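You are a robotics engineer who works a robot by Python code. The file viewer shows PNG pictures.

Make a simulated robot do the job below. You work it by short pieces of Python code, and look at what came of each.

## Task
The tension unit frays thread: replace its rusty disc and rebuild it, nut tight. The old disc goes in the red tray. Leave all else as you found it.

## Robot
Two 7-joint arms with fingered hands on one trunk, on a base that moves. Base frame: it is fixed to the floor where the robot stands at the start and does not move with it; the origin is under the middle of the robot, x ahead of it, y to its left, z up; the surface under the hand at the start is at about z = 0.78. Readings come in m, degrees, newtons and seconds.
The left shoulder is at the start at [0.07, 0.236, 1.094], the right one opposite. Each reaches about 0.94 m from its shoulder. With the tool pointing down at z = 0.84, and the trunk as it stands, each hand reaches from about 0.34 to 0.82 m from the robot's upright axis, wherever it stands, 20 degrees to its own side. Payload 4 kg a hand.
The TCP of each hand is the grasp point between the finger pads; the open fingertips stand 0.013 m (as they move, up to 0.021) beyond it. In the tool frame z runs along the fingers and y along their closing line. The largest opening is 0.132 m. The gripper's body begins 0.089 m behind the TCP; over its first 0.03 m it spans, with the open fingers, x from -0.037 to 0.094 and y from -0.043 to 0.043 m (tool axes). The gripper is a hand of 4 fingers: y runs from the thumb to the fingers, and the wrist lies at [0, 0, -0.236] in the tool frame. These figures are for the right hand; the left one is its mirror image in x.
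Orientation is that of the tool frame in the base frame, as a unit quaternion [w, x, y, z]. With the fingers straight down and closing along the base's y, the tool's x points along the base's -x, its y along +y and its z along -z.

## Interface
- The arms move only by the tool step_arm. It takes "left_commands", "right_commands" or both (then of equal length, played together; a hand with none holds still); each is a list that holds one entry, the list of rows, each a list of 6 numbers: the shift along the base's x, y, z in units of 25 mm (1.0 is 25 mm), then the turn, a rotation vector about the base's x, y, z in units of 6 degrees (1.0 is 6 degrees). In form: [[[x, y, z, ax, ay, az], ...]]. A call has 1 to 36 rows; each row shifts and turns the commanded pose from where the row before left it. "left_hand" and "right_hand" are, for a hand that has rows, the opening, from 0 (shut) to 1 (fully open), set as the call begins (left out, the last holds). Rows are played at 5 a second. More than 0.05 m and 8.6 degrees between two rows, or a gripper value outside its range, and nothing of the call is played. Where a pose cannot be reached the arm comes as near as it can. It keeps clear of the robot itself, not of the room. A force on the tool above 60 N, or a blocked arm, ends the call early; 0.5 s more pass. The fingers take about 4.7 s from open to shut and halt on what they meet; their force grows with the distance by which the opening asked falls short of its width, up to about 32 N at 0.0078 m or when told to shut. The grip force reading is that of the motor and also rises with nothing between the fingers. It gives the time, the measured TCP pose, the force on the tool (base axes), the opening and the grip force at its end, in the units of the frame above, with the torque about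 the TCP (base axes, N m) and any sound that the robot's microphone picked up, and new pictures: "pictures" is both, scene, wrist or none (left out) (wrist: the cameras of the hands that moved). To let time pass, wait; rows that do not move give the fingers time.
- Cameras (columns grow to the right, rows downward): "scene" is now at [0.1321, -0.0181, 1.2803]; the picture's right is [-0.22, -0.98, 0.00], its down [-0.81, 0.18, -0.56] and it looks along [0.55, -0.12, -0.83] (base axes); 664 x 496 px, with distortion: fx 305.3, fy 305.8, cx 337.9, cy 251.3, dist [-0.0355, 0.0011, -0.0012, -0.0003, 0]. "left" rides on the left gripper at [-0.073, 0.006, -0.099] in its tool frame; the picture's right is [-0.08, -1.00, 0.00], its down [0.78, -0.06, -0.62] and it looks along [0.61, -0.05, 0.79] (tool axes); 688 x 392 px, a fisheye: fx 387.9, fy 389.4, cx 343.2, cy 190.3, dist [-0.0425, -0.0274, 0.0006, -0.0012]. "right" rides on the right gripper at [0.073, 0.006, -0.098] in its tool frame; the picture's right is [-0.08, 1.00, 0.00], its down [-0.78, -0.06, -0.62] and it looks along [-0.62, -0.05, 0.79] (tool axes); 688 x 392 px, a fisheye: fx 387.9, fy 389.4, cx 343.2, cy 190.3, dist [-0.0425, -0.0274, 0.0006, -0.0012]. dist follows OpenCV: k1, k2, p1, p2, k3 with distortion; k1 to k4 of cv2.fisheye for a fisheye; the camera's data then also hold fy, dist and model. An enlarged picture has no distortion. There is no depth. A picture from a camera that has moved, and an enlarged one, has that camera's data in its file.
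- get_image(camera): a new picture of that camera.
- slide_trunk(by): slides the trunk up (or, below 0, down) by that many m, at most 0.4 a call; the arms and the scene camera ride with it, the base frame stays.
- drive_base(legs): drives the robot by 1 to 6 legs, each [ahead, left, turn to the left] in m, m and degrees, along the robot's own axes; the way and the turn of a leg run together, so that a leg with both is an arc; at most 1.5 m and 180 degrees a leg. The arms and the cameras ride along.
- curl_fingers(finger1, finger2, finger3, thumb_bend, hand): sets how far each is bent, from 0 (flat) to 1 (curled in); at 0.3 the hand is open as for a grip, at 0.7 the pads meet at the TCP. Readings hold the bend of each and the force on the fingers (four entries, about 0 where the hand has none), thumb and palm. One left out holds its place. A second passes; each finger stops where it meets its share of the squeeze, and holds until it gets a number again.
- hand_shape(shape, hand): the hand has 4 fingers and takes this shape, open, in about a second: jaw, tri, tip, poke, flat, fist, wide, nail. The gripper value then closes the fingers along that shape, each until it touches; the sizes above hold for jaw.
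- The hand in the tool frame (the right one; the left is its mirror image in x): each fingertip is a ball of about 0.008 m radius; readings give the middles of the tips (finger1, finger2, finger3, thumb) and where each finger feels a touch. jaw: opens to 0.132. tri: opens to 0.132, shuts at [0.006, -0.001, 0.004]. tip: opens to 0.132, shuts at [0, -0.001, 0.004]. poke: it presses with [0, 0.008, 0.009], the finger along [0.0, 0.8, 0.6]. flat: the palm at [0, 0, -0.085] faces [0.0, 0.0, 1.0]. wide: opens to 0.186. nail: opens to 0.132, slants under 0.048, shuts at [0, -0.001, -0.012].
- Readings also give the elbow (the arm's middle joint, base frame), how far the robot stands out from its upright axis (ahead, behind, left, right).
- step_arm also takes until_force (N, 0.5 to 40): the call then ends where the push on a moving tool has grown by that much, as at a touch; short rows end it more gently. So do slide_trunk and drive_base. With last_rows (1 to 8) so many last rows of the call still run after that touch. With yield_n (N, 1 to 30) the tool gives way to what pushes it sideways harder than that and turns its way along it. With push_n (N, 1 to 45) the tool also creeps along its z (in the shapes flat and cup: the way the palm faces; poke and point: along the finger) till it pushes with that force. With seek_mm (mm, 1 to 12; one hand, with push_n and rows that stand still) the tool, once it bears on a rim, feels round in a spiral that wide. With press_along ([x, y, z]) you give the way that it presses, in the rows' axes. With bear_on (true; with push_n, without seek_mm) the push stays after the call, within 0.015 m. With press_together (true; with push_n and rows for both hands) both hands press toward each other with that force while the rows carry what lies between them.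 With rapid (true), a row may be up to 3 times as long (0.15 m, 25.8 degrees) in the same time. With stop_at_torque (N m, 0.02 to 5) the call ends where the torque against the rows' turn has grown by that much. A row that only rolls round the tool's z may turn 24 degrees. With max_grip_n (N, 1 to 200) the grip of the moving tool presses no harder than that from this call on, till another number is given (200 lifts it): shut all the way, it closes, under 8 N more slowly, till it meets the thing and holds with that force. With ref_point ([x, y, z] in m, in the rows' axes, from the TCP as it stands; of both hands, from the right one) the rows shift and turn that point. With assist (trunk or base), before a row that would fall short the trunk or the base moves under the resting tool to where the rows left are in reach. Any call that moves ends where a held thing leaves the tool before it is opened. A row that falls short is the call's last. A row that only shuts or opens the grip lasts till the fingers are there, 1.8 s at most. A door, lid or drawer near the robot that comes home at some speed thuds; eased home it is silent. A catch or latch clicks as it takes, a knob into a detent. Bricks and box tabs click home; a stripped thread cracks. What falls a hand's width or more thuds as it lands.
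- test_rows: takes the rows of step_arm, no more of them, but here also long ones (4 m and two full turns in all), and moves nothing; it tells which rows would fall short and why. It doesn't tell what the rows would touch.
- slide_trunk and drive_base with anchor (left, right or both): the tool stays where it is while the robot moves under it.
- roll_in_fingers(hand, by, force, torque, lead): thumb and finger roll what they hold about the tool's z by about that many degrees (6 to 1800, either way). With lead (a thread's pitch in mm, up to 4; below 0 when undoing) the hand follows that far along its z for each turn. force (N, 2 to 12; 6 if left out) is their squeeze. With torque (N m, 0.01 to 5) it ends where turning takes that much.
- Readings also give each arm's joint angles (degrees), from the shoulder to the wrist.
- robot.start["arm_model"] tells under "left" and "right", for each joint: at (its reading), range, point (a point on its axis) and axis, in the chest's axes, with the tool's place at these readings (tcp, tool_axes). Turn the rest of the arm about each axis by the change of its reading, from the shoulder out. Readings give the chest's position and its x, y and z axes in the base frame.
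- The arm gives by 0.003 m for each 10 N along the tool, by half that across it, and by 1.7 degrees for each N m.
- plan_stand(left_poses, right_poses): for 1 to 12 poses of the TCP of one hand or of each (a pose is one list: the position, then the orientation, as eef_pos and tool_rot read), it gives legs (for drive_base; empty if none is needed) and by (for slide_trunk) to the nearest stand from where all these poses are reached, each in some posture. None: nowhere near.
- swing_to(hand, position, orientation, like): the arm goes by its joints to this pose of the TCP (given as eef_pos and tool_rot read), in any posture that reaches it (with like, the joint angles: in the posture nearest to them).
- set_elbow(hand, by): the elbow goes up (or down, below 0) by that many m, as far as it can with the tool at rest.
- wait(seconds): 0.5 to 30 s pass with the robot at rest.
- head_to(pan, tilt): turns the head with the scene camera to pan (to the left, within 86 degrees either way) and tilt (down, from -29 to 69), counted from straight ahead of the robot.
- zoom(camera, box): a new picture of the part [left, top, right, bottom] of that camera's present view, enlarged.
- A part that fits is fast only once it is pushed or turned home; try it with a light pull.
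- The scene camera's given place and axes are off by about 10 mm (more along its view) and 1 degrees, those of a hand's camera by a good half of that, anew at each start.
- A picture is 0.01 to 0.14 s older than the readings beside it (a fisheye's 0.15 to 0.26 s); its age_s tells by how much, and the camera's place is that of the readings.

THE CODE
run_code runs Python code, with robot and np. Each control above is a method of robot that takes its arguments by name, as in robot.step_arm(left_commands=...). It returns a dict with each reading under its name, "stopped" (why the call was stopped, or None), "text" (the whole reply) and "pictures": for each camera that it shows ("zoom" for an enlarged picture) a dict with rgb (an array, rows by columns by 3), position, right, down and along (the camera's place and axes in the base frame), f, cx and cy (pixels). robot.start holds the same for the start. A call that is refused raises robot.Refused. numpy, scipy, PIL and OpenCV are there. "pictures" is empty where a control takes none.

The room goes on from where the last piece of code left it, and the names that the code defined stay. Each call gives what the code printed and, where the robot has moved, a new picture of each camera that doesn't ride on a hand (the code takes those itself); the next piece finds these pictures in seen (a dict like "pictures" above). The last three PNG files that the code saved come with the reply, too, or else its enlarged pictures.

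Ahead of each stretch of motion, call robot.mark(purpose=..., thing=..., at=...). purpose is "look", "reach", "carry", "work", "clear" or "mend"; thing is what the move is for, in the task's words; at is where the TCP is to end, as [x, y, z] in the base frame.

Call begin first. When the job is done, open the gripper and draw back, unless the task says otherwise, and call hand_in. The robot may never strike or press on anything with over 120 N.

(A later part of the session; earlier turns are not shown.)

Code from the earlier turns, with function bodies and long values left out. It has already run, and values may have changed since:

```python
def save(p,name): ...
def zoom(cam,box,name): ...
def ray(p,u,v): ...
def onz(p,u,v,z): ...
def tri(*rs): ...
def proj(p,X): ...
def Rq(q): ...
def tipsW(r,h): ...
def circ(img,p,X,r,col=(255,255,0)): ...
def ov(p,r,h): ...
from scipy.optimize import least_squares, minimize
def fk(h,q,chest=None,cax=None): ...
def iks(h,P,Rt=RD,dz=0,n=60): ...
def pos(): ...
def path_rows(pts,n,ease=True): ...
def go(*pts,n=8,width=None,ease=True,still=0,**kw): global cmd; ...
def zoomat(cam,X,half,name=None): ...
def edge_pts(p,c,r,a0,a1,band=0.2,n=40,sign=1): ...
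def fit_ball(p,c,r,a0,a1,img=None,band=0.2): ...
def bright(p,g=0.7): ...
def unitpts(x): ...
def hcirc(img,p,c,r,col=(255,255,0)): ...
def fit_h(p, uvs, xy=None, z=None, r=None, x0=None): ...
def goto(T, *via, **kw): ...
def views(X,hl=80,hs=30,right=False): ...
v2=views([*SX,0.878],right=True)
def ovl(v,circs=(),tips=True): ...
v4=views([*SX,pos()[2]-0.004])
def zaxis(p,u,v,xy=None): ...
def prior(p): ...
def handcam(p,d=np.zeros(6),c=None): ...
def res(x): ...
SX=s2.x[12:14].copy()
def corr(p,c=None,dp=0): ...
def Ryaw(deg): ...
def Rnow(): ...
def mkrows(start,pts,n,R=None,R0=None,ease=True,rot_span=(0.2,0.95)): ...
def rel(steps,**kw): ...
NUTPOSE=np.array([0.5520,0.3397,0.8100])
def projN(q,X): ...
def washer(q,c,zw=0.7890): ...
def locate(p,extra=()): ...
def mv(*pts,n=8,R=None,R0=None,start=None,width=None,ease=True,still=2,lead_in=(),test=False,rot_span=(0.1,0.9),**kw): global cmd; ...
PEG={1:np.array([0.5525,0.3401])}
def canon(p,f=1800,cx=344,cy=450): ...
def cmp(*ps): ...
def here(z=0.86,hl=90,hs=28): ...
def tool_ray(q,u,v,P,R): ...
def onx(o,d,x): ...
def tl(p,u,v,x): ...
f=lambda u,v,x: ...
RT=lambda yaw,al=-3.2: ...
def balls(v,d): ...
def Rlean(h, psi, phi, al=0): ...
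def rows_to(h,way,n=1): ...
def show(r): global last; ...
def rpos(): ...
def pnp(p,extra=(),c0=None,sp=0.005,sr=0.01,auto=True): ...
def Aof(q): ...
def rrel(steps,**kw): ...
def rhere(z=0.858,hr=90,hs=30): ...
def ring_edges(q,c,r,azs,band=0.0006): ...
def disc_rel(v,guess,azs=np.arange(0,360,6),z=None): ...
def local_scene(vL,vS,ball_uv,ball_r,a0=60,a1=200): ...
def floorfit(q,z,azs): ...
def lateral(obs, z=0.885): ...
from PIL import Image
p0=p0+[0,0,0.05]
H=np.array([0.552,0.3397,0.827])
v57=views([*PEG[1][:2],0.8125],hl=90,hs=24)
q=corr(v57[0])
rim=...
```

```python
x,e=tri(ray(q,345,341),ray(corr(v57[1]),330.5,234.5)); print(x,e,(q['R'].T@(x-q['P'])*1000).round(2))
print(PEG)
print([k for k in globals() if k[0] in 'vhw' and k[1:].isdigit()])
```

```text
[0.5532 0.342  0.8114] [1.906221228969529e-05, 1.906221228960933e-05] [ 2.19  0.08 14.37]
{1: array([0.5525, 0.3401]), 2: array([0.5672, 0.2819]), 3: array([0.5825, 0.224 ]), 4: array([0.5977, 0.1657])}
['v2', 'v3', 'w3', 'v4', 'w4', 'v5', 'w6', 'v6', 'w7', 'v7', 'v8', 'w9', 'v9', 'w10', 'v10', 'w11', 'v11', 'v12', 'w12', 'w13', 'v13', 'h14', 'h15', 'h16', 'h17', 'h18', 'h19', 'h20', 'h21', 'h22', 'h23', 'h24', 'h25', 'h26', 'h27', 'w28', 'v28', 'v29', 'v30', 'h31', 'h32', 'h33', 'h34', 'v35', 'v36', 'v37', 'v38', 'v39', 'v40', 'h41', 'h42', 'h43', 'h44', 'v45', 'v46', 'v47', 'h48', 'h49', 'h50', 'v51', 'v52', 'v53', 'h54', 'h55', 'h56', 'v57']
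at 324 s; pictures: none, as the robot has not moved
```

```python
r=rel([(0.3,0.9,-4),(0.1,0.5,-6),(0,0,-4.5),(0,0,-1.8),(0,0,0)],until_force=4)
r=rel([(0,0,0)]*3,width=0,max_grip_n=6)
v58=views([*PEG[1][:2],0.8125],hl=90,hs=24)
```

```text
time: 325.6
left_eef_pos: [0.5524, 0.3418, 0.8097]
left_tool_rot: [0.0, 0.791, 0.611, -0.003]
left_wrist_force: [0.1, 0.2, -0.4]
left_wrist_torque: [0.0, 0.02, -0.01]
left_opening: 0.037
left_grip_force: 0.2
left_finger forces: [0.0, 0.0, 0.0, 0.0, 0.1, 0.0]
left_fingertips: [[-0.0235, 0.1021, -0.0118], [0.0006, 0.0272, 0.0049], [0.0232, 0.0981, -0.008], [0.0002, -0.0283, 0.0039]]
left_joint angles: [120.3, 45.9, -131.7, 95.3, -69.1, 18.9, 120.6]
stopped None
time: 327.6
left_eef_pos: [0.5524, 0.3419, 0.8097]
left_tool_rot: [0.0, 0.791, 0.611, -0.003]
left_wrist_force: [0.1, 0.3, 0.4]
left_mean force: [0.16, -0.02, 0.06]
left_wrist_torque: [0.0, 0.01, -0.04]
left_opening: 0.0236
left_grip_force: 6.1
left_finger forces: [0.1, 5.1, 0.1, 0.0, 5.2, 0.0]
left_fingertips: [[-0.0234, 0.0879, -0.0012], [-0.0004, 0.0201, 0.0051], [0.0224, 0.0899, -0.0011], [0.0003, -0.0194, 0.0026]]
left_touch: [-, [0.0004, 0.014, 0.0048], -, [-0.001, -0.0109, 0.0031]]
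left_joint angles: [120.3, 45.9, -131.7, 95.3, -69.2, 18.9, 120.6]
stopped None
at 328 s; pictures: scene, vL.png, vS.png
```

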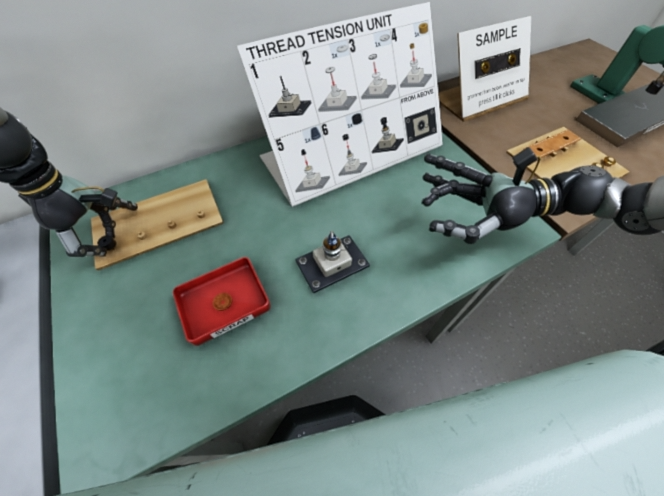

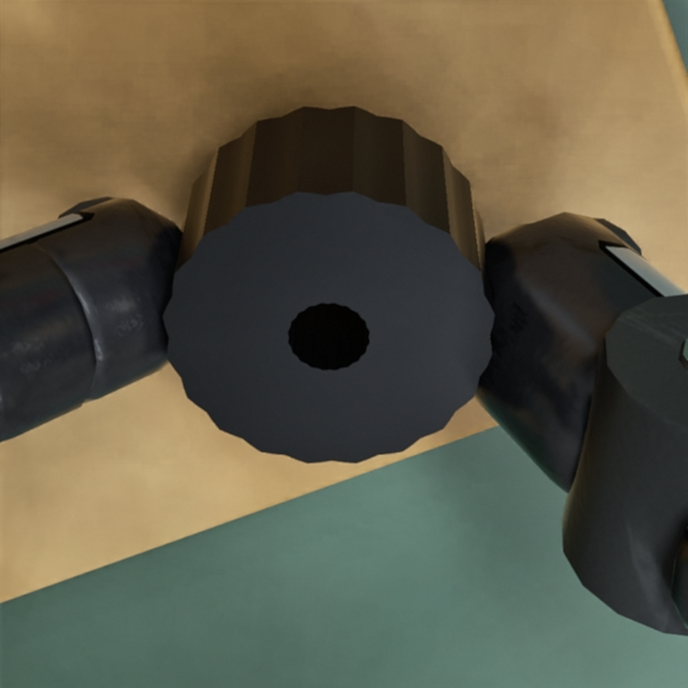

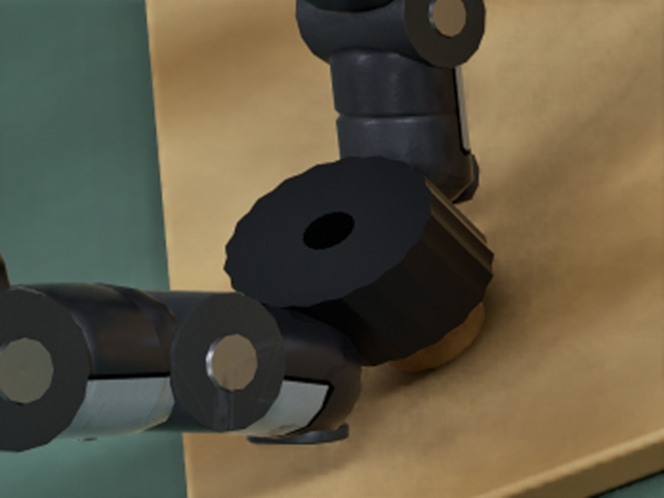

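```python
p0=pos()
H=np.array([SX[0]+0.0003,SX[1]+0.001,0.8995])
robot.mark(purpose="carry", thing="nut", at=[float(SX[0]),float(SX[1]),0.886])
r=mv(p0+[0,0,0.04],p0+[-0.03,-0.06,0.125],H+[0,0,0.045],H+[0,0,0.022],H,start=p0,lead_in=[(0,0,2),(0,0,4)],n=24,R=Ryaw(220),R0=Ryaw(255),test=True,still=3)
h59=here(0.893)
sv=zoomat('right',[*SX,0.88],55,'vR.png')
```

```text
time: 333.6
left_eef_pos: [0.4278, -0.0769, 0.8998]
left_tool_rot: [0.002, 0.938, 0.346, 0.0]
left_wrist_force: [0.0, 0.3, 0.9]
left_mean force: [-0.54, 0.0, 0.16]
left_wrist_torque: [0.0, 0.0, 0.01]
left_opening: 0.0236
left_grip_force: 6.0
left_finger forces: [0.0, 5.1, 0.1, 0.1, 5.2, 0.0]
left_fingertips: [[-0.0227, 0.0794, 0.0038], [-0.0004, 0.0201, 0.0051], [0.0234, 0.0875, -0.0009], [0.0003, -0.0194, 0.0026]]
left_touch: [-, [0.0013, 0.0144, 0.0051], -, [-0.0013, -0.0105, 0.0028]]
left_joint angles: [125.1, -0.2, -107.0, 101.5, -65.4, 30.7, 143.8]
stopped None aim [ 0.4264 -0.0759  0.8995]
n 4 cost 2.0 P [ 0.4277 -0.077   0.8995] d [-0.0005 -0.0006 -0.0004 -0.0006  0.0004  0.0007] z axis [ 0.0015 -0.0053 -1.    ]
stud in tool mm [-1.12 -1.07 -0.  ] world [-1.54  0.09]
at 334 s; pictures: scene, vL.png, vS.png, vR.png
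```

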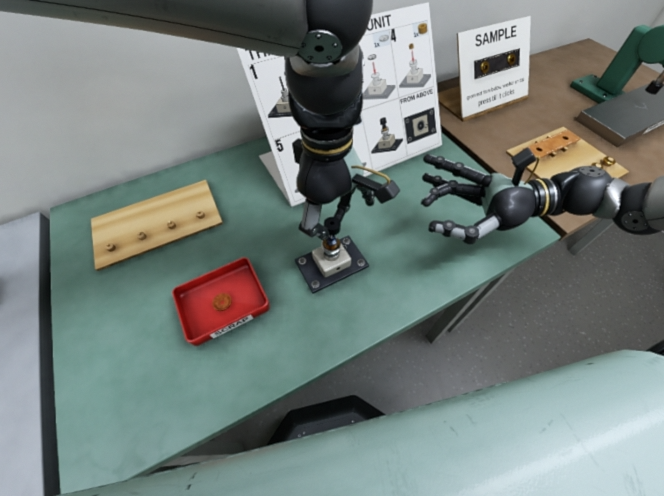

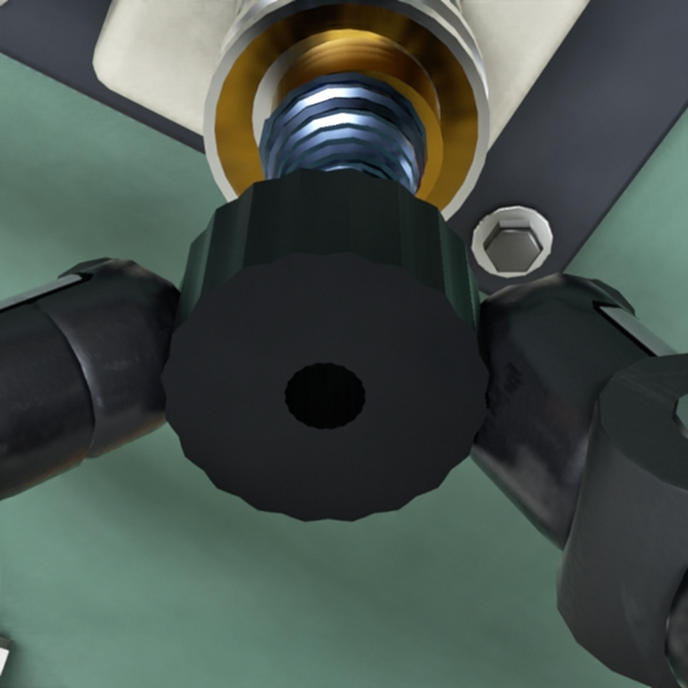

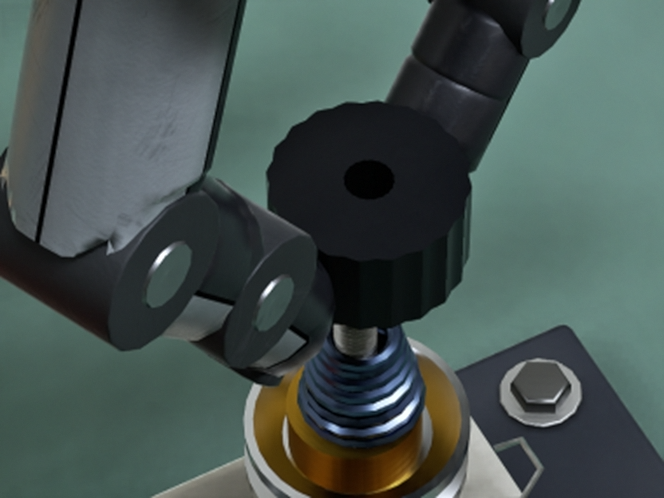

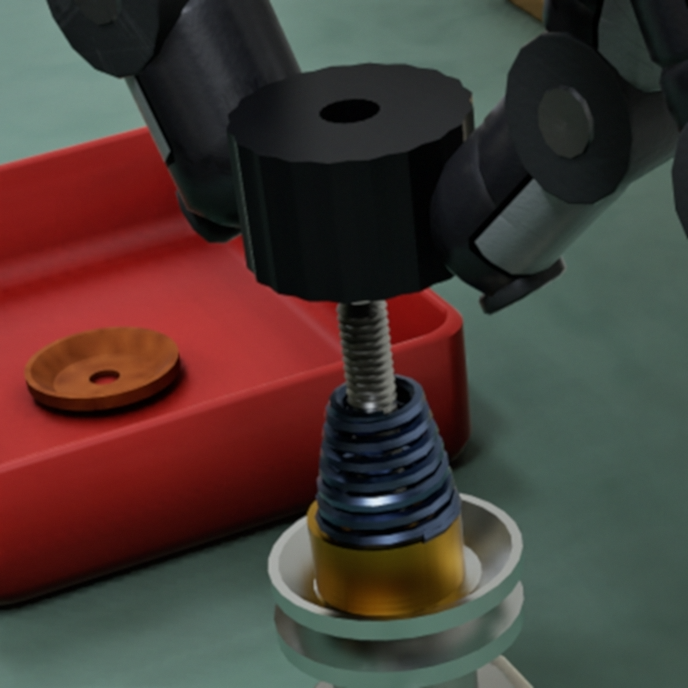

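```python
print(lateral([(sv,(361.5,298),(349.5,110.5)),(h59[3][1],(355.5,340),(369.5,179.5))]))
print(lateral([(sv,(361.5,298),(349.5,110.5)),(h59[3][1],(355.5,340),(369.5,179.5)),(h59[3][0],(348,125),(325,396))]))
# bottom centre from outlines
print(lateral([(sv,(361.5,298),(361,243)),(h59[3][1],(355.5,340),(370.5,248))]))
x,e=tri(ray(corr(h59[3][0]),325,396),ray(corr(h59[3][1]),369.5,179.5)); print(x,e,(SX-x[:2])*1000)
im=np.clip((sv['rgb']/255.)**0.45*255,0,255).astype('uint8')
Image.fromarray(im[40:400,190:550]).resize((1080,1080),Image.BICUBIC).save('a.png')
im=np.clip((h59[3][1]['rgb']/255.)**0.45*255,0,255).astype('uint8')
Image.fromarray(im[60:420,190:550]).resize((1080,1080),Image.BICUBIC).save('b.png')
```

```text
shift [-0.86  2.75] resid [0. 0.]
[-0.8605  2.7453]
shift [-0.92  2.8 ] resid [-0.06 -0.05  0.07]
[-0.9179  2.804 ]
shift [-0.45  2.54] resid [0. 0.]
[-0.4544  2.5438]
[ 0.4269 -0.0793  0.9043] [0.0003712584444016296, 0.0003712584444018649] [-0.8161  2.4128]
at 334 s; pictures: a.png, b.png
```

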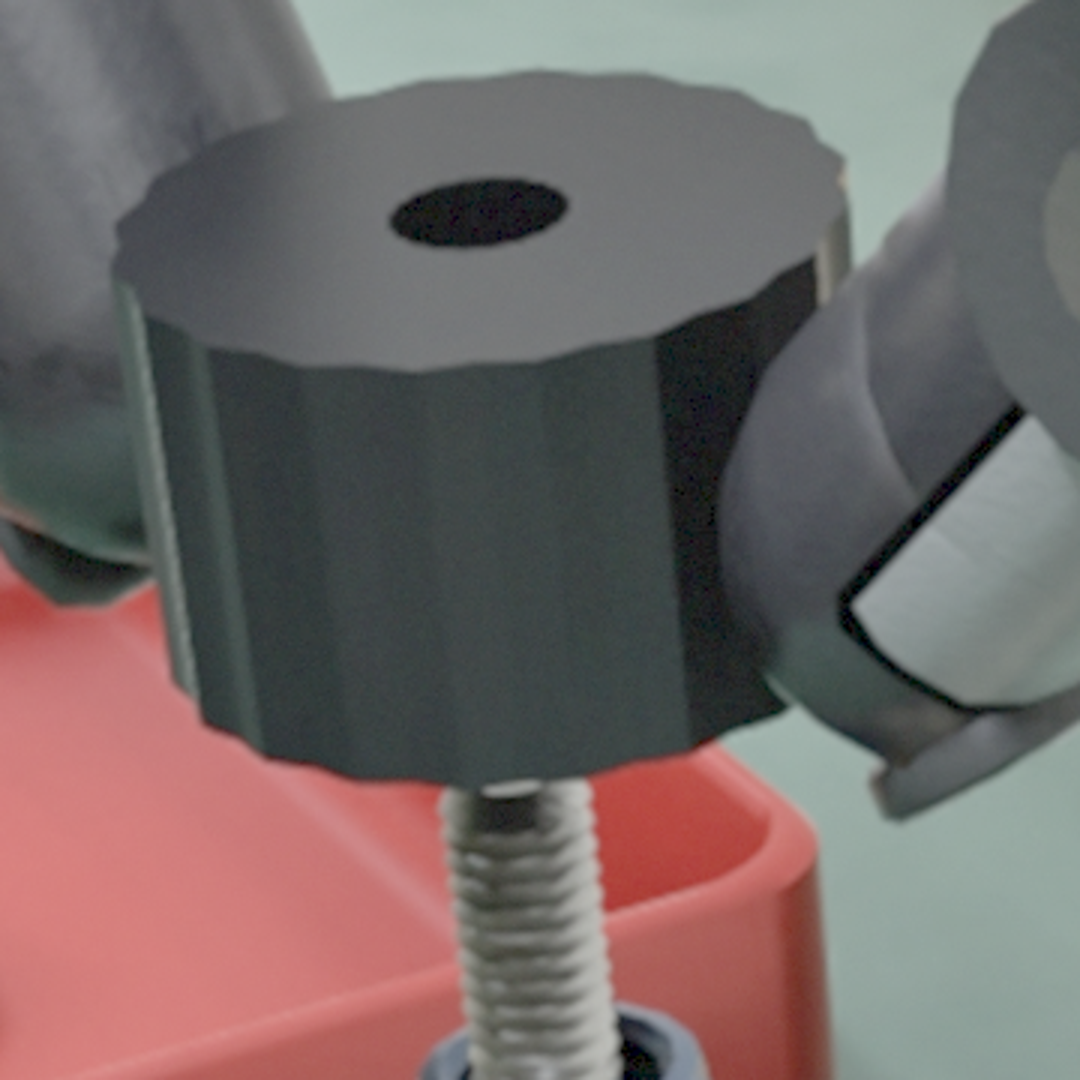

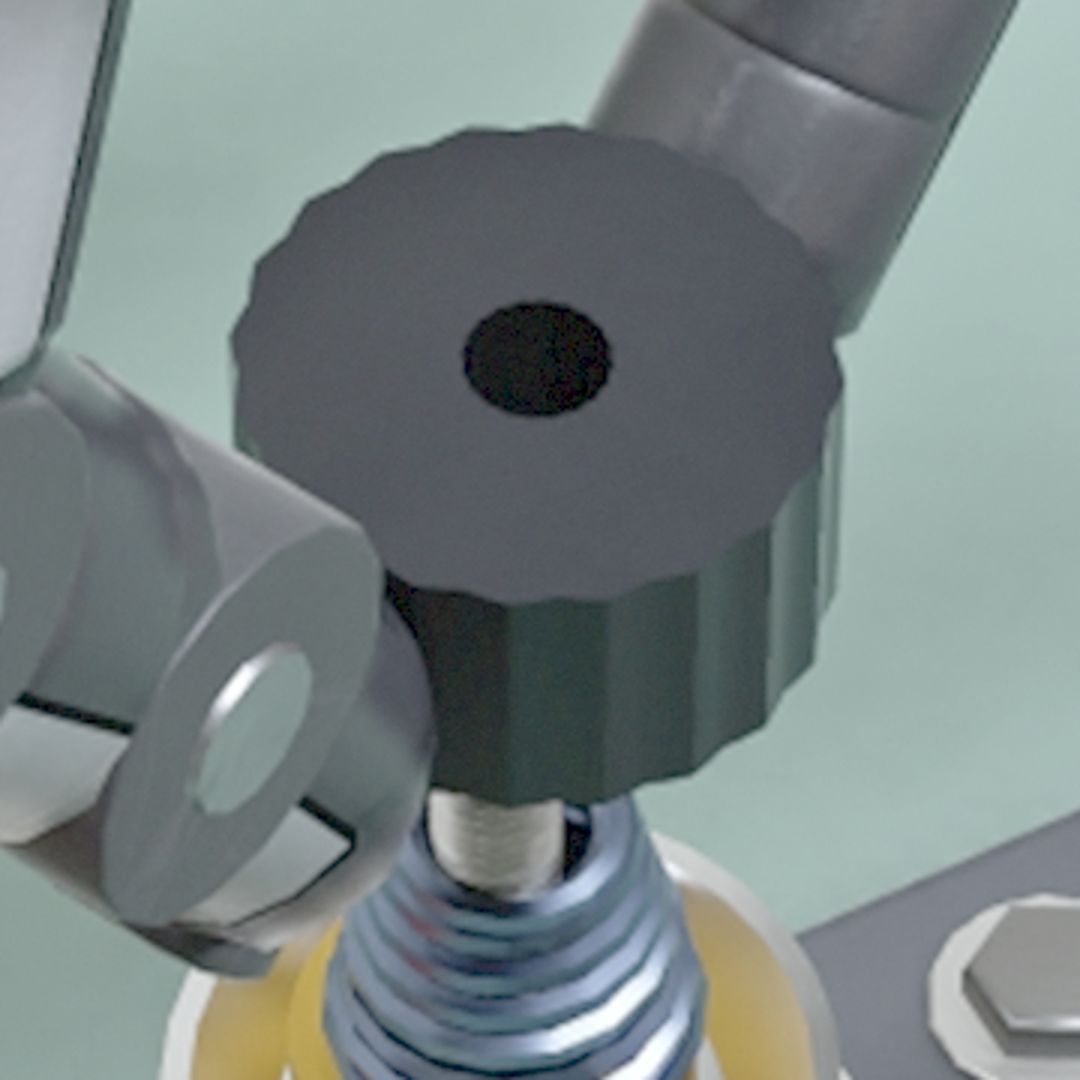

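```python
r=rel([(-0.4,1.3,-2),(-0.3,1.0,-2.2),(0,0,-0.8),(0,0,0),(0,0,0)],until_force=2.5)
h60=here(0.893)
sv=zoomat('right',[*SX,0.88],55,'vR.png')
```

```text
time: 334.8
left_eef_pos: [0.4278, -0.0744, 0.8944]
left_tool_rot: [0.002, 0.938, 0.346, 0.0]
left_wrist_force: [-0.1, 0.2, 0.2]
left_mean force: [-0.46, 0.18, -0.1]
left_wrist_torque: [0.06, -0.05, 0.03]
left_opening: 0.0236
left_grip_force: 6.1
left_finger forces: [0.1, 5.2, 0.0, 0.1, 5.1, 0.0]
left_fingertips: [[-0.0227, 0.0794, 0.0038], [-0.0004, 0.0201, 0.0051], [0.0234, 0.0875, -0.0009], [0.0003, -0.0194, 0.0026]]
left_touch: [-, [-0.0003, 0.0141, 0.0047], -, [-0.0009, -0.0106, 0.0034]]
left_joint angles: [124.7, 0.3, -107.1, 102.5, -65.2, 29.9, 144.2]
stopped None
n 3 cost 2.6 P [ 0.4263 -0.0737  0.8948] d [-0.0011  0.0004  0.0001  0.0002  0.0008  0.0005] z axis [-0.0001 -0.0045 -1.    ]
stud in tool mm [-2.2   2.33  0.01] world [-0.16 -3.19]
at 335 s; pictures: scene, vL.png, vS.png, vR.png
```

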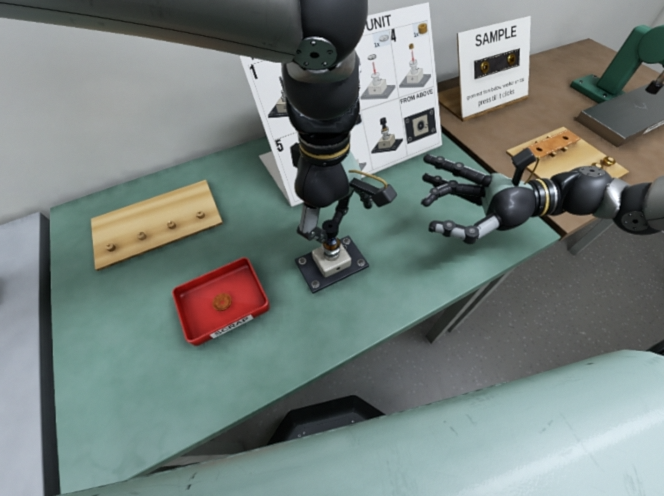

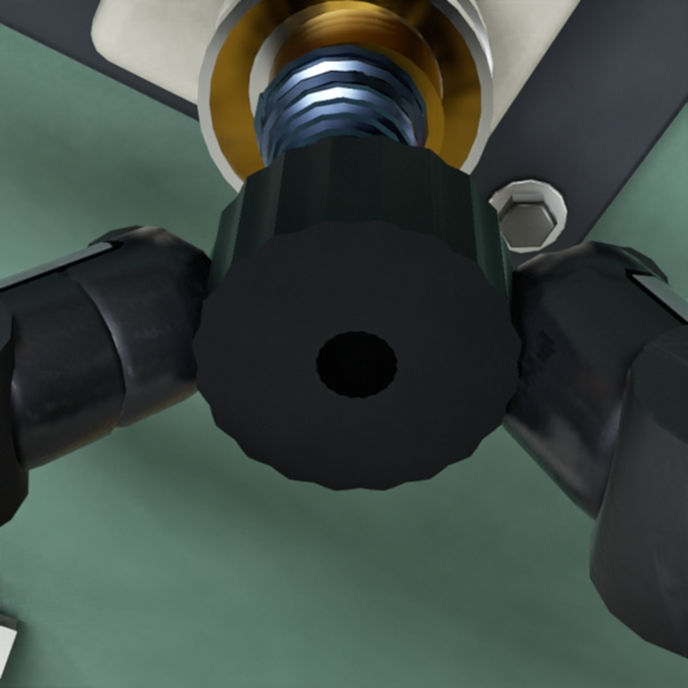

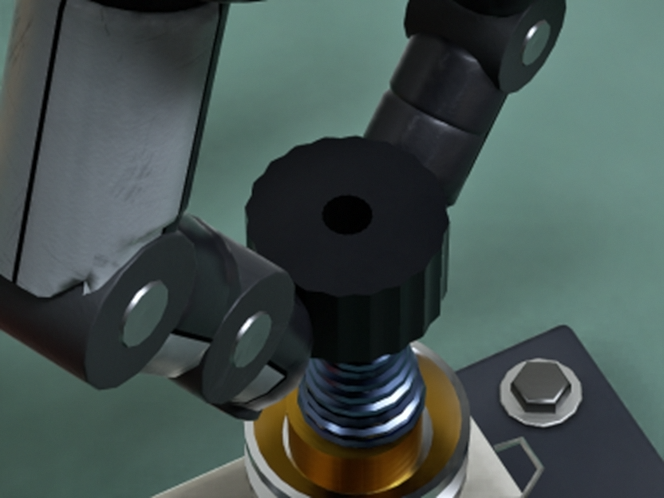

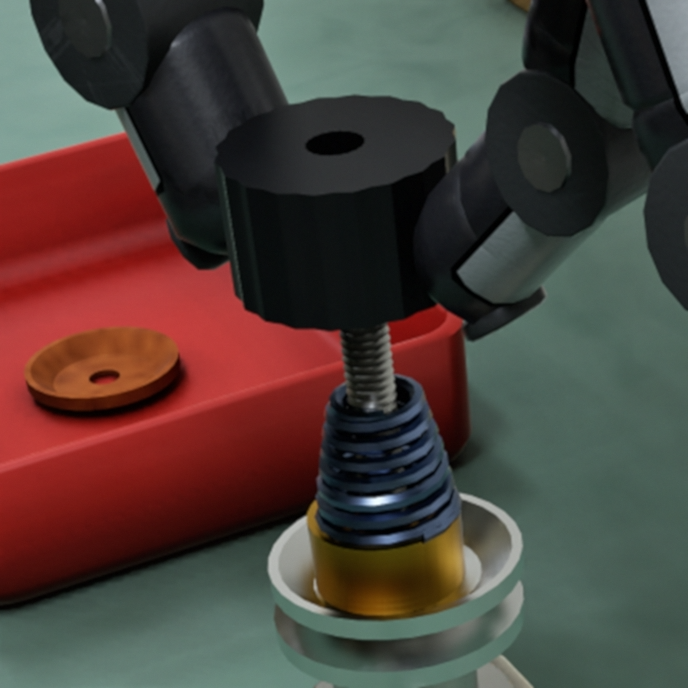

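```python
print(lateral([(sv,(361.5,298),(334.5,143)),(h60[3][1],(355.5,340),(347.5,214.5))]))
print(lateral([(sv,(361.5,298),(334.5,143)),(h60[3][1],(355.5,340),(347.5,214.5)),(h60[3][0],(346.5,100),(357,364.5))]))
x,e=tri(ray(corr(h60[3][0]),357,364.5),ray(corr(h60[3][1]),347.5,214.5)); print(x,e,(SX-x[:2])*1000)
```

```text
shift [ 0.94 -0.81] resid [-0. -0.]
[ 0.9424 -0.8112]
shift [ 1.04 -0.92] resid [ 0.1   0.09 -0.13]
[ 1.0375 -0.9174]
[ 0.427  -0.0762  0.8975] [0.00032412669466507063, 0.00032412669466512484] [-0.8837 -0.6814]
at 335 s; pictures: none, as the robot has not moved
```

```python
r=rel([(0.7,-0.5,-0.3),(0.35,-0.3,-0.5),(0,0,-1.2),(0,0,-1.5),(0,0,-1.5),(0,0,-1.5),(0,0,-1.2),(0,0,-1),(0,0,-0.8),(0,0,0),(0,0,0)],until_force=2.0)
h61=here(0.885)
sv=zoomat('right',[*SX,0.88],55,'vR.png')
```

```text
time: 336.7
left_eef_pos: [0.427, -0.0759, 0.8909]
left_tool_rot: [0.002, 0.938, 0.346, 0.0]
left_wrist_force: [1.4, 0.7, 0.3]
left_wrist_torque: [-0.02, 0.0, 0.0]
left_opening: 0.0235
left_grip_force: 6.2
left_finger forces: [0.0, 5.1, 0.0, 0.0, 5.2, 0.1]
left_fingertips: [[-0.0227, 0.0794, 0.0038], [-0.0004, 0.0201, 0.0051], [0.0234, 0.0875, -0.0009], [0.0003, -0.0194, 0.0026]]
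left_touch: [-, [-0.0006, 0.0145, 0.0049], -, [-0.0011, -0.0109, 0.0026]]
left_joint angles: [124.2, 0.1, -107.2, 102.4, -65.2, 29.5, 144.3]
stopped in row 7 (left hand): the force on the tool changed by as much as was asked; the commanded pose now lies on the row's line, as far along as the tool got
stopped stopped in row 7 (left hand): the force on the tool changed by as much as was asked; the commanded pose now lies on the row's line, as far along as the tool got
n 3 cost 0.9 P [ 0.426  -0.0748  0.891 ] d [-0.0005 -0.      0.0002 -0.      0.0004  0.0005] z axis [ 0.0008 -0.0049 -1.    ]
stud in tool mm [-1.31  1.65  0.01] world [ 0.08 -2.1 ]
at 337 s; pictures: scene, vL.png, vS.png, vR.png
```

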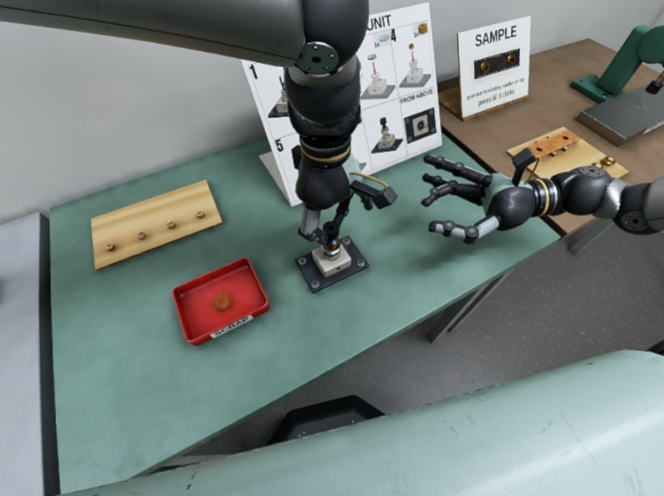

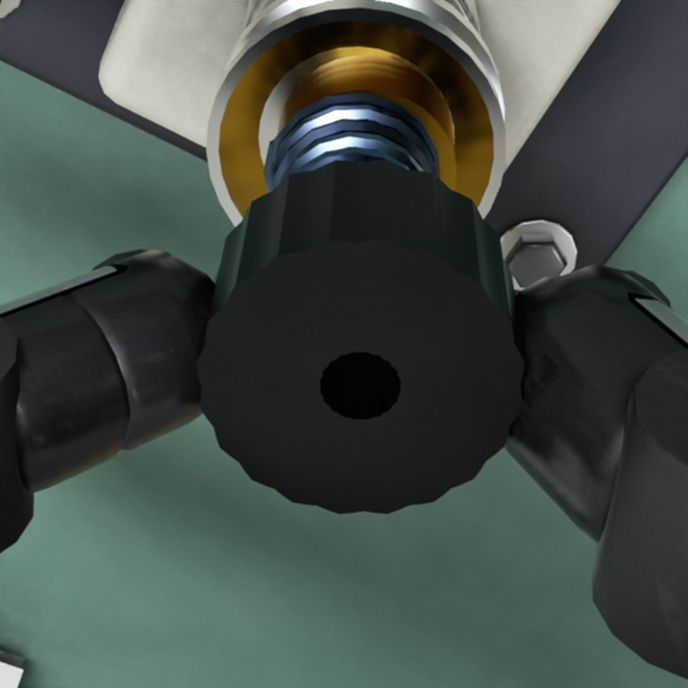

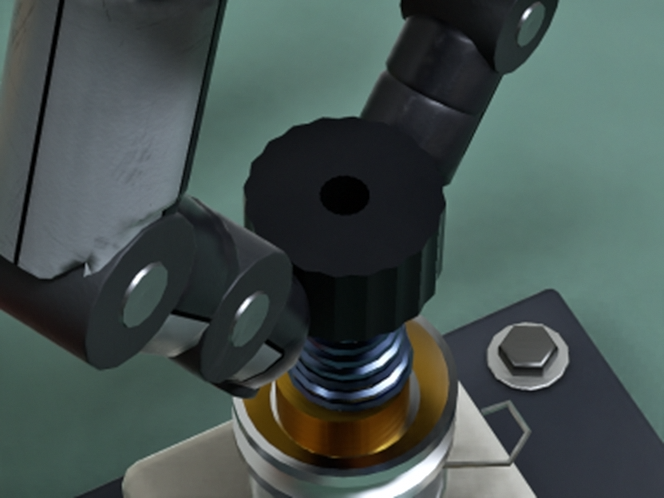

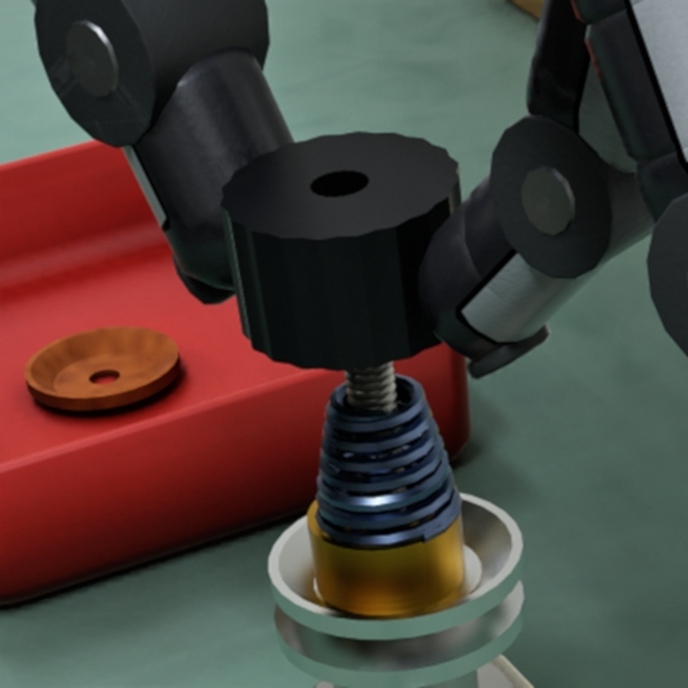

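```python
print(lateral([(sv,(361.5,298),(339,183.5)),(h61[3][1],(343.5,304),(344.5,195.5)),(h61[3][0],(357,150),(360,385.5))]))
def nutfit(obs,x0):
    # obs: list of (pic, hole px, rim px list)
    def f(x):
        c=x[:3]; n=np.array([x[3],x[4],1.]); n/=np.linalg.norm(n); res=[]
        for q,h,rim in obs:
            o,d=ray(q,*h); res+=list(2*np.cross(c-o,d)*1000)
            for u,v in rim:
                o,d=ray(q,u,v); X=o+d*((c-o)@n)/(d@n); res.append((np.linalg.norm(X-c)-0.014)*1000)
        return res
    s=least_squares(f,np.r_[x0,0,0],x_scale=[.001,.001,.001,.05,.05]); return s.x[:3],np.degrees(s.x[3:]),np.abs(s.fun).max()
cmp(h60[3][0],h61[3][0])
```

```text
shift [1.11 0.32] resid [ 0.04  0.03 -0.05]
[1.1119 0.3162]
at 337 s; pictures: cmp.png
```

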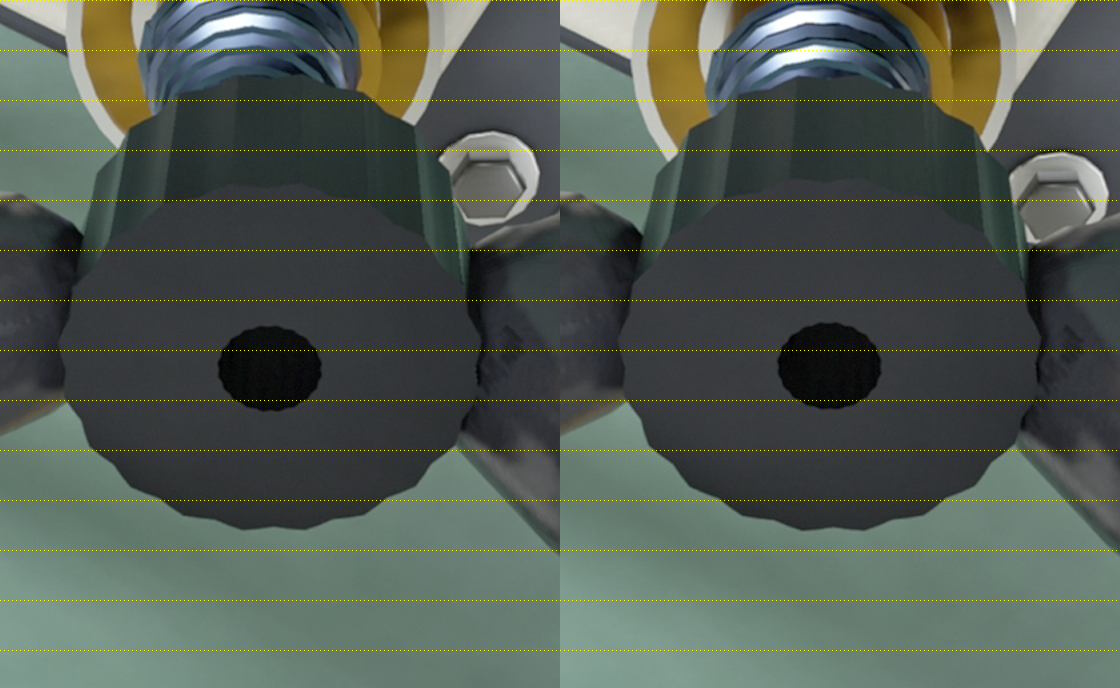

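```python
r=rel([(0.7,0.2,-0.2),(0.4,0.1,-0.6),(0,0,-1.2),(0,0,-1.2),(0,0,-1.0),(0,0,-0.8),(0,0,-0.6),(0,0,-0.5),(0,0,0),(0,0,0)],until_force=2.5)
h62=here(0.885)
sv=zoomat('right',[*SX,0.88],55,'vR.png')
```

```text
time: 338.9
left_eef_pos: [0.429, -0.0765, 0.8843]
left_tool_rot: [0.002, 0.938, 0.346, 0.0]
left_wrist_force: [-0.6, -1.1, 1.7]
left_mean force: [-0.79, -1.21, 2.1]
left_wrist_torque: [0.0, 0.01, -0.01]
left_opening: 0.0215
left_grip_force: 5.9
left_finger forces: [0.0, 5.5, 0.1, 0.0, 5.6, 0.1]
left_fingertips: [[-0.0234, 0.0768, 0.0033], [0.0001, 0.0197, 0.005], [0.0234, 0.0875, -0.0009], [-0.0007, -0.0204, 0.0044]]
left_touch: [-, [0.0008, 0.0127, 0.005], -, [-0.0005, -0.0124, 0.0037]]
left_joint angles: [123.5, -0.2, -107.6, 102.1, -65.0, 28.8, 144.1]
stopped None
n 3 cost 1.5 P [ 0.4277 -0.0752  0.8852] d [-0.0008  0.      0.0004  0.0001  0.0005  0.0003] z axis [ 0.0011 -0.0041 -1.    ]
stud in tool mm [-2.26  0.24  0.01] world [-1.57 -1.65]
at 339 s; pictures: scene, vL.png, vS.png, vR.png
```

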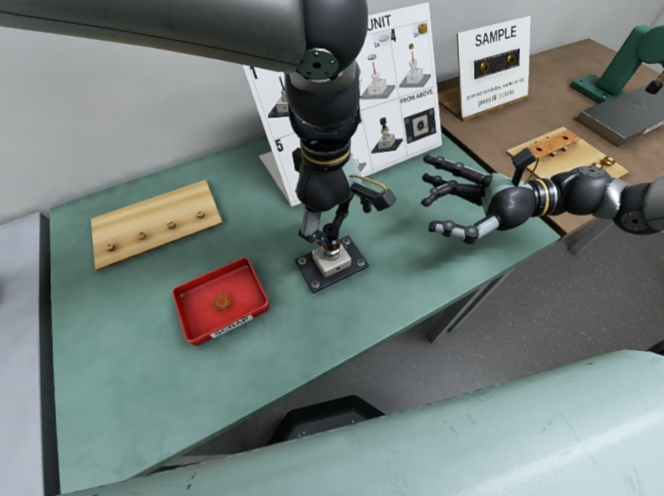

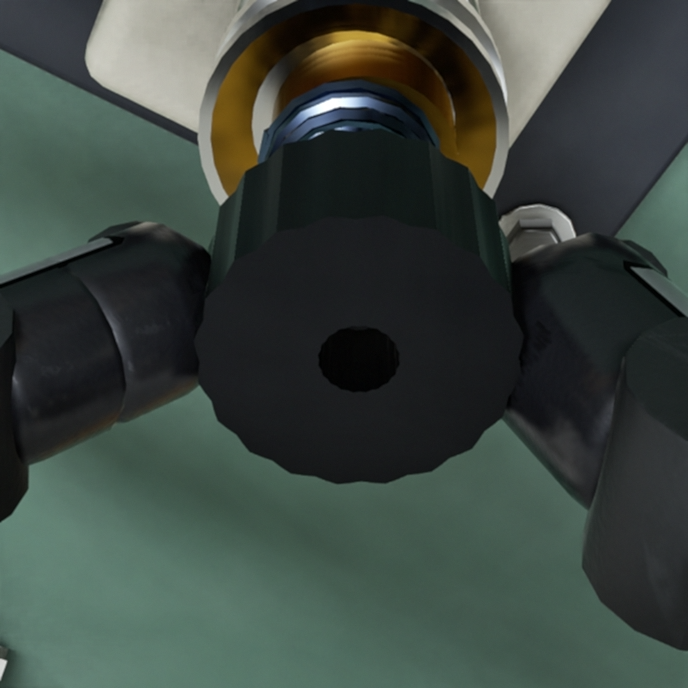

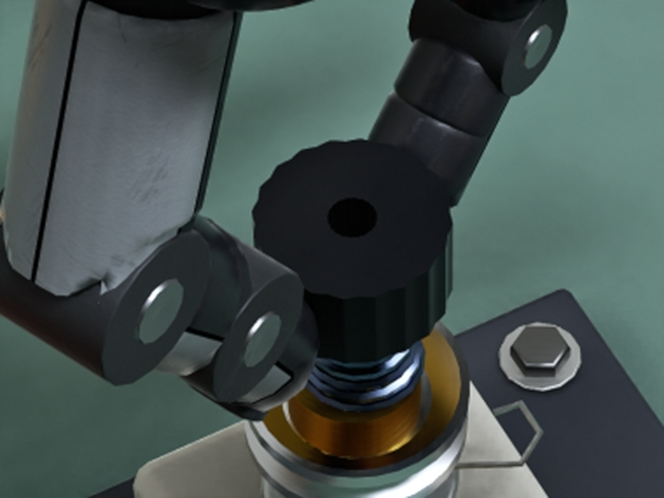

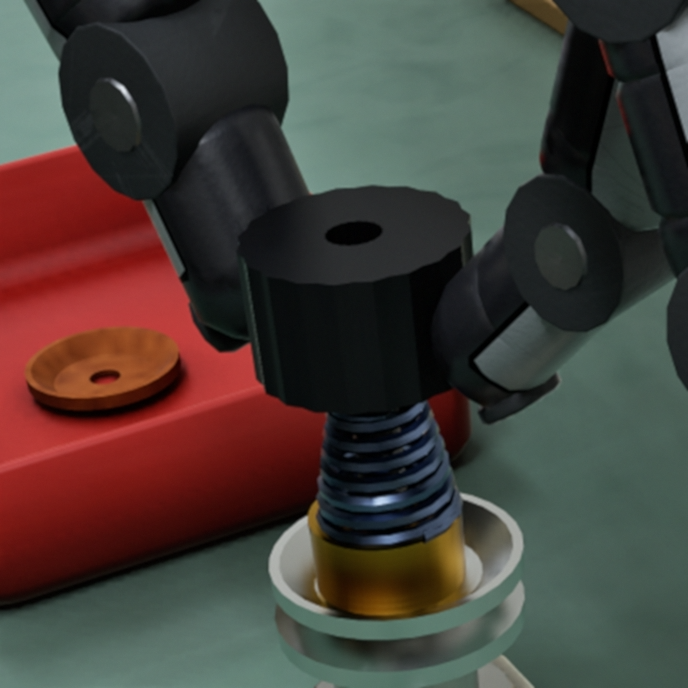

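```python
print('scene',zaxis(h62[3][1],352.5,217),'ref',zaxis(v2[1],346,216))
print('side',zaxis(sv,354,233),zaxis(sv,361.5,298))
for k in ('w3','w4','w6','w7'):
    w=globals()[k]
    try:
        d,q=locate(w); print(k,w['r']['time'],w['r']['left_eef_pos'],w['r']['left_tool_rot'],w['r']['left_opening'],'stud in tool',(q['R'].T@(np.r_[SX,q['P'][2]]-q['P'])*1000).round(2))
    except Exception as e: print(k,e)
for k in ('v2','v3','v4','v5','v6','v7','v8'):
    w=globals()[k][0]; print(k,w['r']['time'],w['r']['left_eef_pos'],w['r']['left_tool_rot'],w['r']['left_opening'])
print(v4[0]['r']['text'])
print([ (j['range']) for j in robot.start['arm_model']['left']['joints']] if 'joints' in robot.start['arm_model']['left'] else robot.start['arm_model']['left'])
```

```text
scene (array([ 0.4261, -0.0769,  0.8893]), [8.32441209251184e-06, 8.324412092490059e-06]) ref (array([ 0.4261, -0.0769,  0.8853]), [1.6528064199206008e-05, 1.6528064199231663e-05])
side (array([ 0.4266, -0.0769,  0.888 ]), [0.0004479654339049904, 0.00044796543390494164]) (array([ 0.4266, -0.0769,  0.8805]), [0.00044449328468510764, 0.00044449328468506574])
n 4 cost 1.0 P [ 0.4265 -0.0763  0.8834] d [-0.0003 -0.0002  0.0002 -0.0003  0.0003  0.0005] z axis [-0.0013  0.0042 -1.    ]
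w3 29.3 [0.4266, -0.077, 0.8827] [-0.002, 1.0, 0.0, 0.0] 0.033 stud in tool [-0.43  0.58 -0.  ]
n 3 cost 0.6 P [ 0.4258 -0.0768  0.887 ] d [0.0001 0.0001 0.0003 0.0001 0.     0.0004] z axis [-0.011   0.0014 -0.9999]
w4 94.8 [0.4259, -0.077, 0.8867] [-0.003, 0.908, 0.418, -0.005] 0.0302 stud in tool [ 0.13  0.33 -0.  ]
w6 need at least one array to concatenate
w7 need at least one array to concatenate
v2 6.8 [0.4268, -0.077, 0.8818] [-0.001, 0.0, 1.0, 0.001] 0.0371
v3 29.3 [0.4266, -0.077, 0.8827] [-0.002, 1.0, 0.0, 0.0] 0.033
v4 94.8 [0.4259, -0.077, 0.8867] [-0.003, 0.908, 0.418, -0.005] 0.0302
v5 109.9 [0.4273, -0.0762, 0.8937] [-0.005, 0.908, 0.419, -0.006] 0.0201
v6 115.6 [0.5446, 0.3341, 0.8412] [0.001, 0.794, 0.608, 0.0] 0.0201
v7 116.9 [0.5523, 0.3379, 0.8202] [0.001, 0.794, 0.608, 0.0] 0.0201
v8 118.9 [0.5528, 0.3394, 0.8102] [0.001, 0.794, 0.608, 0.0] 0.0202
time: 94.8
left_eef_pos: [0.4259, -0.077, 0.8867]
left_tool_rot: [-0.003, 0.908, 0.418, -0.005]
left_wrist_force: [0.3, 0.2, 0.3]
left_mean force: [-0.27, -0.41, -0.52]
left_wrist_torque: [0.01, -0.01, -0.01]
left_opening: 0.0302
left_grip_force: 0.0
left_shape: tip
left_bend: [0.07, 0.6, 0.04, 0.61]
left_finger forces: [0.0, 0.0, 0.0, 0.1, 0.0, 0.0]
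left_fingertips: [[-0.0231, 0.0973, -0.0078], [-0.0001, 0.0247, 0.0059], [0.024, 0.0995, -0.0103], [0.0001, -0.0261, 0.004]]
left_joint angles: [111.3, 0.8, -93.8, 98.0, -83.5, 21.1, 147.2]
left_elbow: [0.3936, 0.2089, 1.2184]
right_eef_pos: [0.4928, -0.313, 0.9902]
right_tool_rot: [-0.001, 0.0, 1.0, 0.0]
right_wrist_force: [0.2, 0.1, 0.5]
right_mean force: [-0.03, 0.08, -0.06]
right_wrist_torque: [-0.01, 0.02, -0.02]
right_opening: 0.132
right_grip_force: 0.0
right_shape: jaw
right_bend: [0.3, 0.3, 0.3, 0.3]
right_finger forces: [0.1, 0.1, 0.0, 0.0, 0.1, 0.0]
right_fingertips: [[0.0226, 0.0745, 0.0056], [0.0005, 0.0737, 0.0046], [-0.0225, 0.0741, 0.0051], [0.0, -0.0747, 0.0045]]
right_joint angles: [-22.0, 146.3, 26.9, 108.1, -61.8, 44.5, 54.9]
right_elbow: [0.2079, -0.4166, 1.3562]
trunk travel left (down, up): [-0.572, 0.368]
robot x, y, heading: [0.0002, -0.0024, 0.1]
stands out: [0.547, 0.288, 0.293, 0.5]
chest position: [0.0032, -0.0018, 1.0914]
chest axes: [[1.0, 0.0, -0.0033], [0.0, 1.0, 0.0014], [0.0033, -0.0014, 1.0]]
head pan, tilt: [-12.6, 55.5]
fingers rolled: -950.0
strokes: 6
{'at': [141.15, 28.58, -111.4, 106.32, -83.69, 43.51, -108.38], 'range': [[-66.0, 170.0], [-23.0, 147.0], [-147.0, 147.0], [2.0, 144.0], [-84.0, 84.0], [-115.0, 115.0], [-172.0, 172.0]], 'point': [[0.0666, 0.1628, 0.0004], [0.0666, 0.236, 0.0004], [0.1238, 0.2859, 0.0718], [0.2749, 0.3766, 0.2422], [0.4046, 0.1263, 0.2422], [0.4562, 0.1433, 0.1855], [0.4564, 0.1433, 0.1305]], 'axis': [[0.0, -1.0, 0.0005], [-0.7807, 0.0003, 0.6249], [-0.5488, -0.4786, -0.6854], [0.6178, 0.3201, -0.7182], [-0.685, -0.2295, -0.6915], [-0.3159, 0.9488, -0.002], [-0.0045, 0.0006, 1.0]], 'slides': [False, False, False, False, False, False, False], 'tcp': [0.4572, 0.1432, -0.0508], 'tool_axes': [[-1.0, -0.0006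, -0.0045], [-0.0006, 1.0, -0.0006], [0.0045, -0.0006, -1.0]]}
at 339 s; pictures: none, as the robot has not moved
```

```python
rp=rpos(); tgt=rp+[0,-0.08,0.06]
rr=mkrows(rp,[tgt],7,None,None)+[[0]*6]*2
ll=[[-1.3/25/5,-1.4/25/5,0.3/25/5,0,0,0]]*5+[[0]*6]*4
t=robot.test_rows(left_commands=[ll],right_commands=[rr])['text']; print(t)
assert t.count('every row is in reach')>=1 and 'short' not in t
robot.mark(purpose="clear", thing="right hand, away from the nut", at=list(map(float,tgt)))
r=robot.step_arm(left_commands=[ll],right_commands=[rr]); show(r); print(r['stopped'],r['right_eef_pos'])
h63=here(0.885)
sv=zoomat('right',[*SX,0.87],45,'vR.png')
```

```text
every row is in reach
left fingertips at the last pose, as now bent (base frame): [[0.459, -0.15, 0.881], [0.438, -0.091, 0.879], [0.501, -0.129, 0.885], [0.413, -0.062, 0.88]]
right fingertips at the last pose, as now bent (base frame): [[0.509, -0.35, 0.988], [0.436, -0.324, 0.962], [0.509, -0.359, 0.943], [0.385, -0.318, 0.962]]
time: 340.7
left_eef_pos: [0.4276, -0.0764, 0.8851]
left_tool_rot: [0.002, 0.938, 0.347, 0.001]
left_wrist_force: [1.6, 3.0, 1.4]
left_mean force: [0.91, 2.91, 2.34]
left_wrist_torque: [0.0, 0.01, 0.0]
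left_opening: 0.0216
left_grip_force: 6.1
left_finger forces: [0.0, 5.1, 0.0, 0.0, 6.8, 0.1]
left_fingertips: [[-0.0234, 0.0768, 0.0033], [0.0001, 0.0197, 0.005], [0.0234, 0.0875, -0.0009], [-0.0007, -0.0204, 0.0044]]
left_touch: [-, [0.0001, 0.0127, 0.004], -, [-0.001, -0.0134, 0.0044]]
left_joint angles: [123.5, -0.4, -107.6, 102.1, -65.0, 28.7, 144.3]
None [0.4112, -0.3244, 0.9636]
n 3 cost 0.5 P [ 0.4272 -0.0758  0.8853] d [-0.0002  0.0003  0.      0.0002  0.0002  0.0004] z axis [ 0.0023 -0.0027 -1.    ]
stud in tool mm [-1.51  0.1   0.  ] world [-1.08 -1.06]
at 341 s; pictures: scene, vL.png, vS.png, vR.png
```

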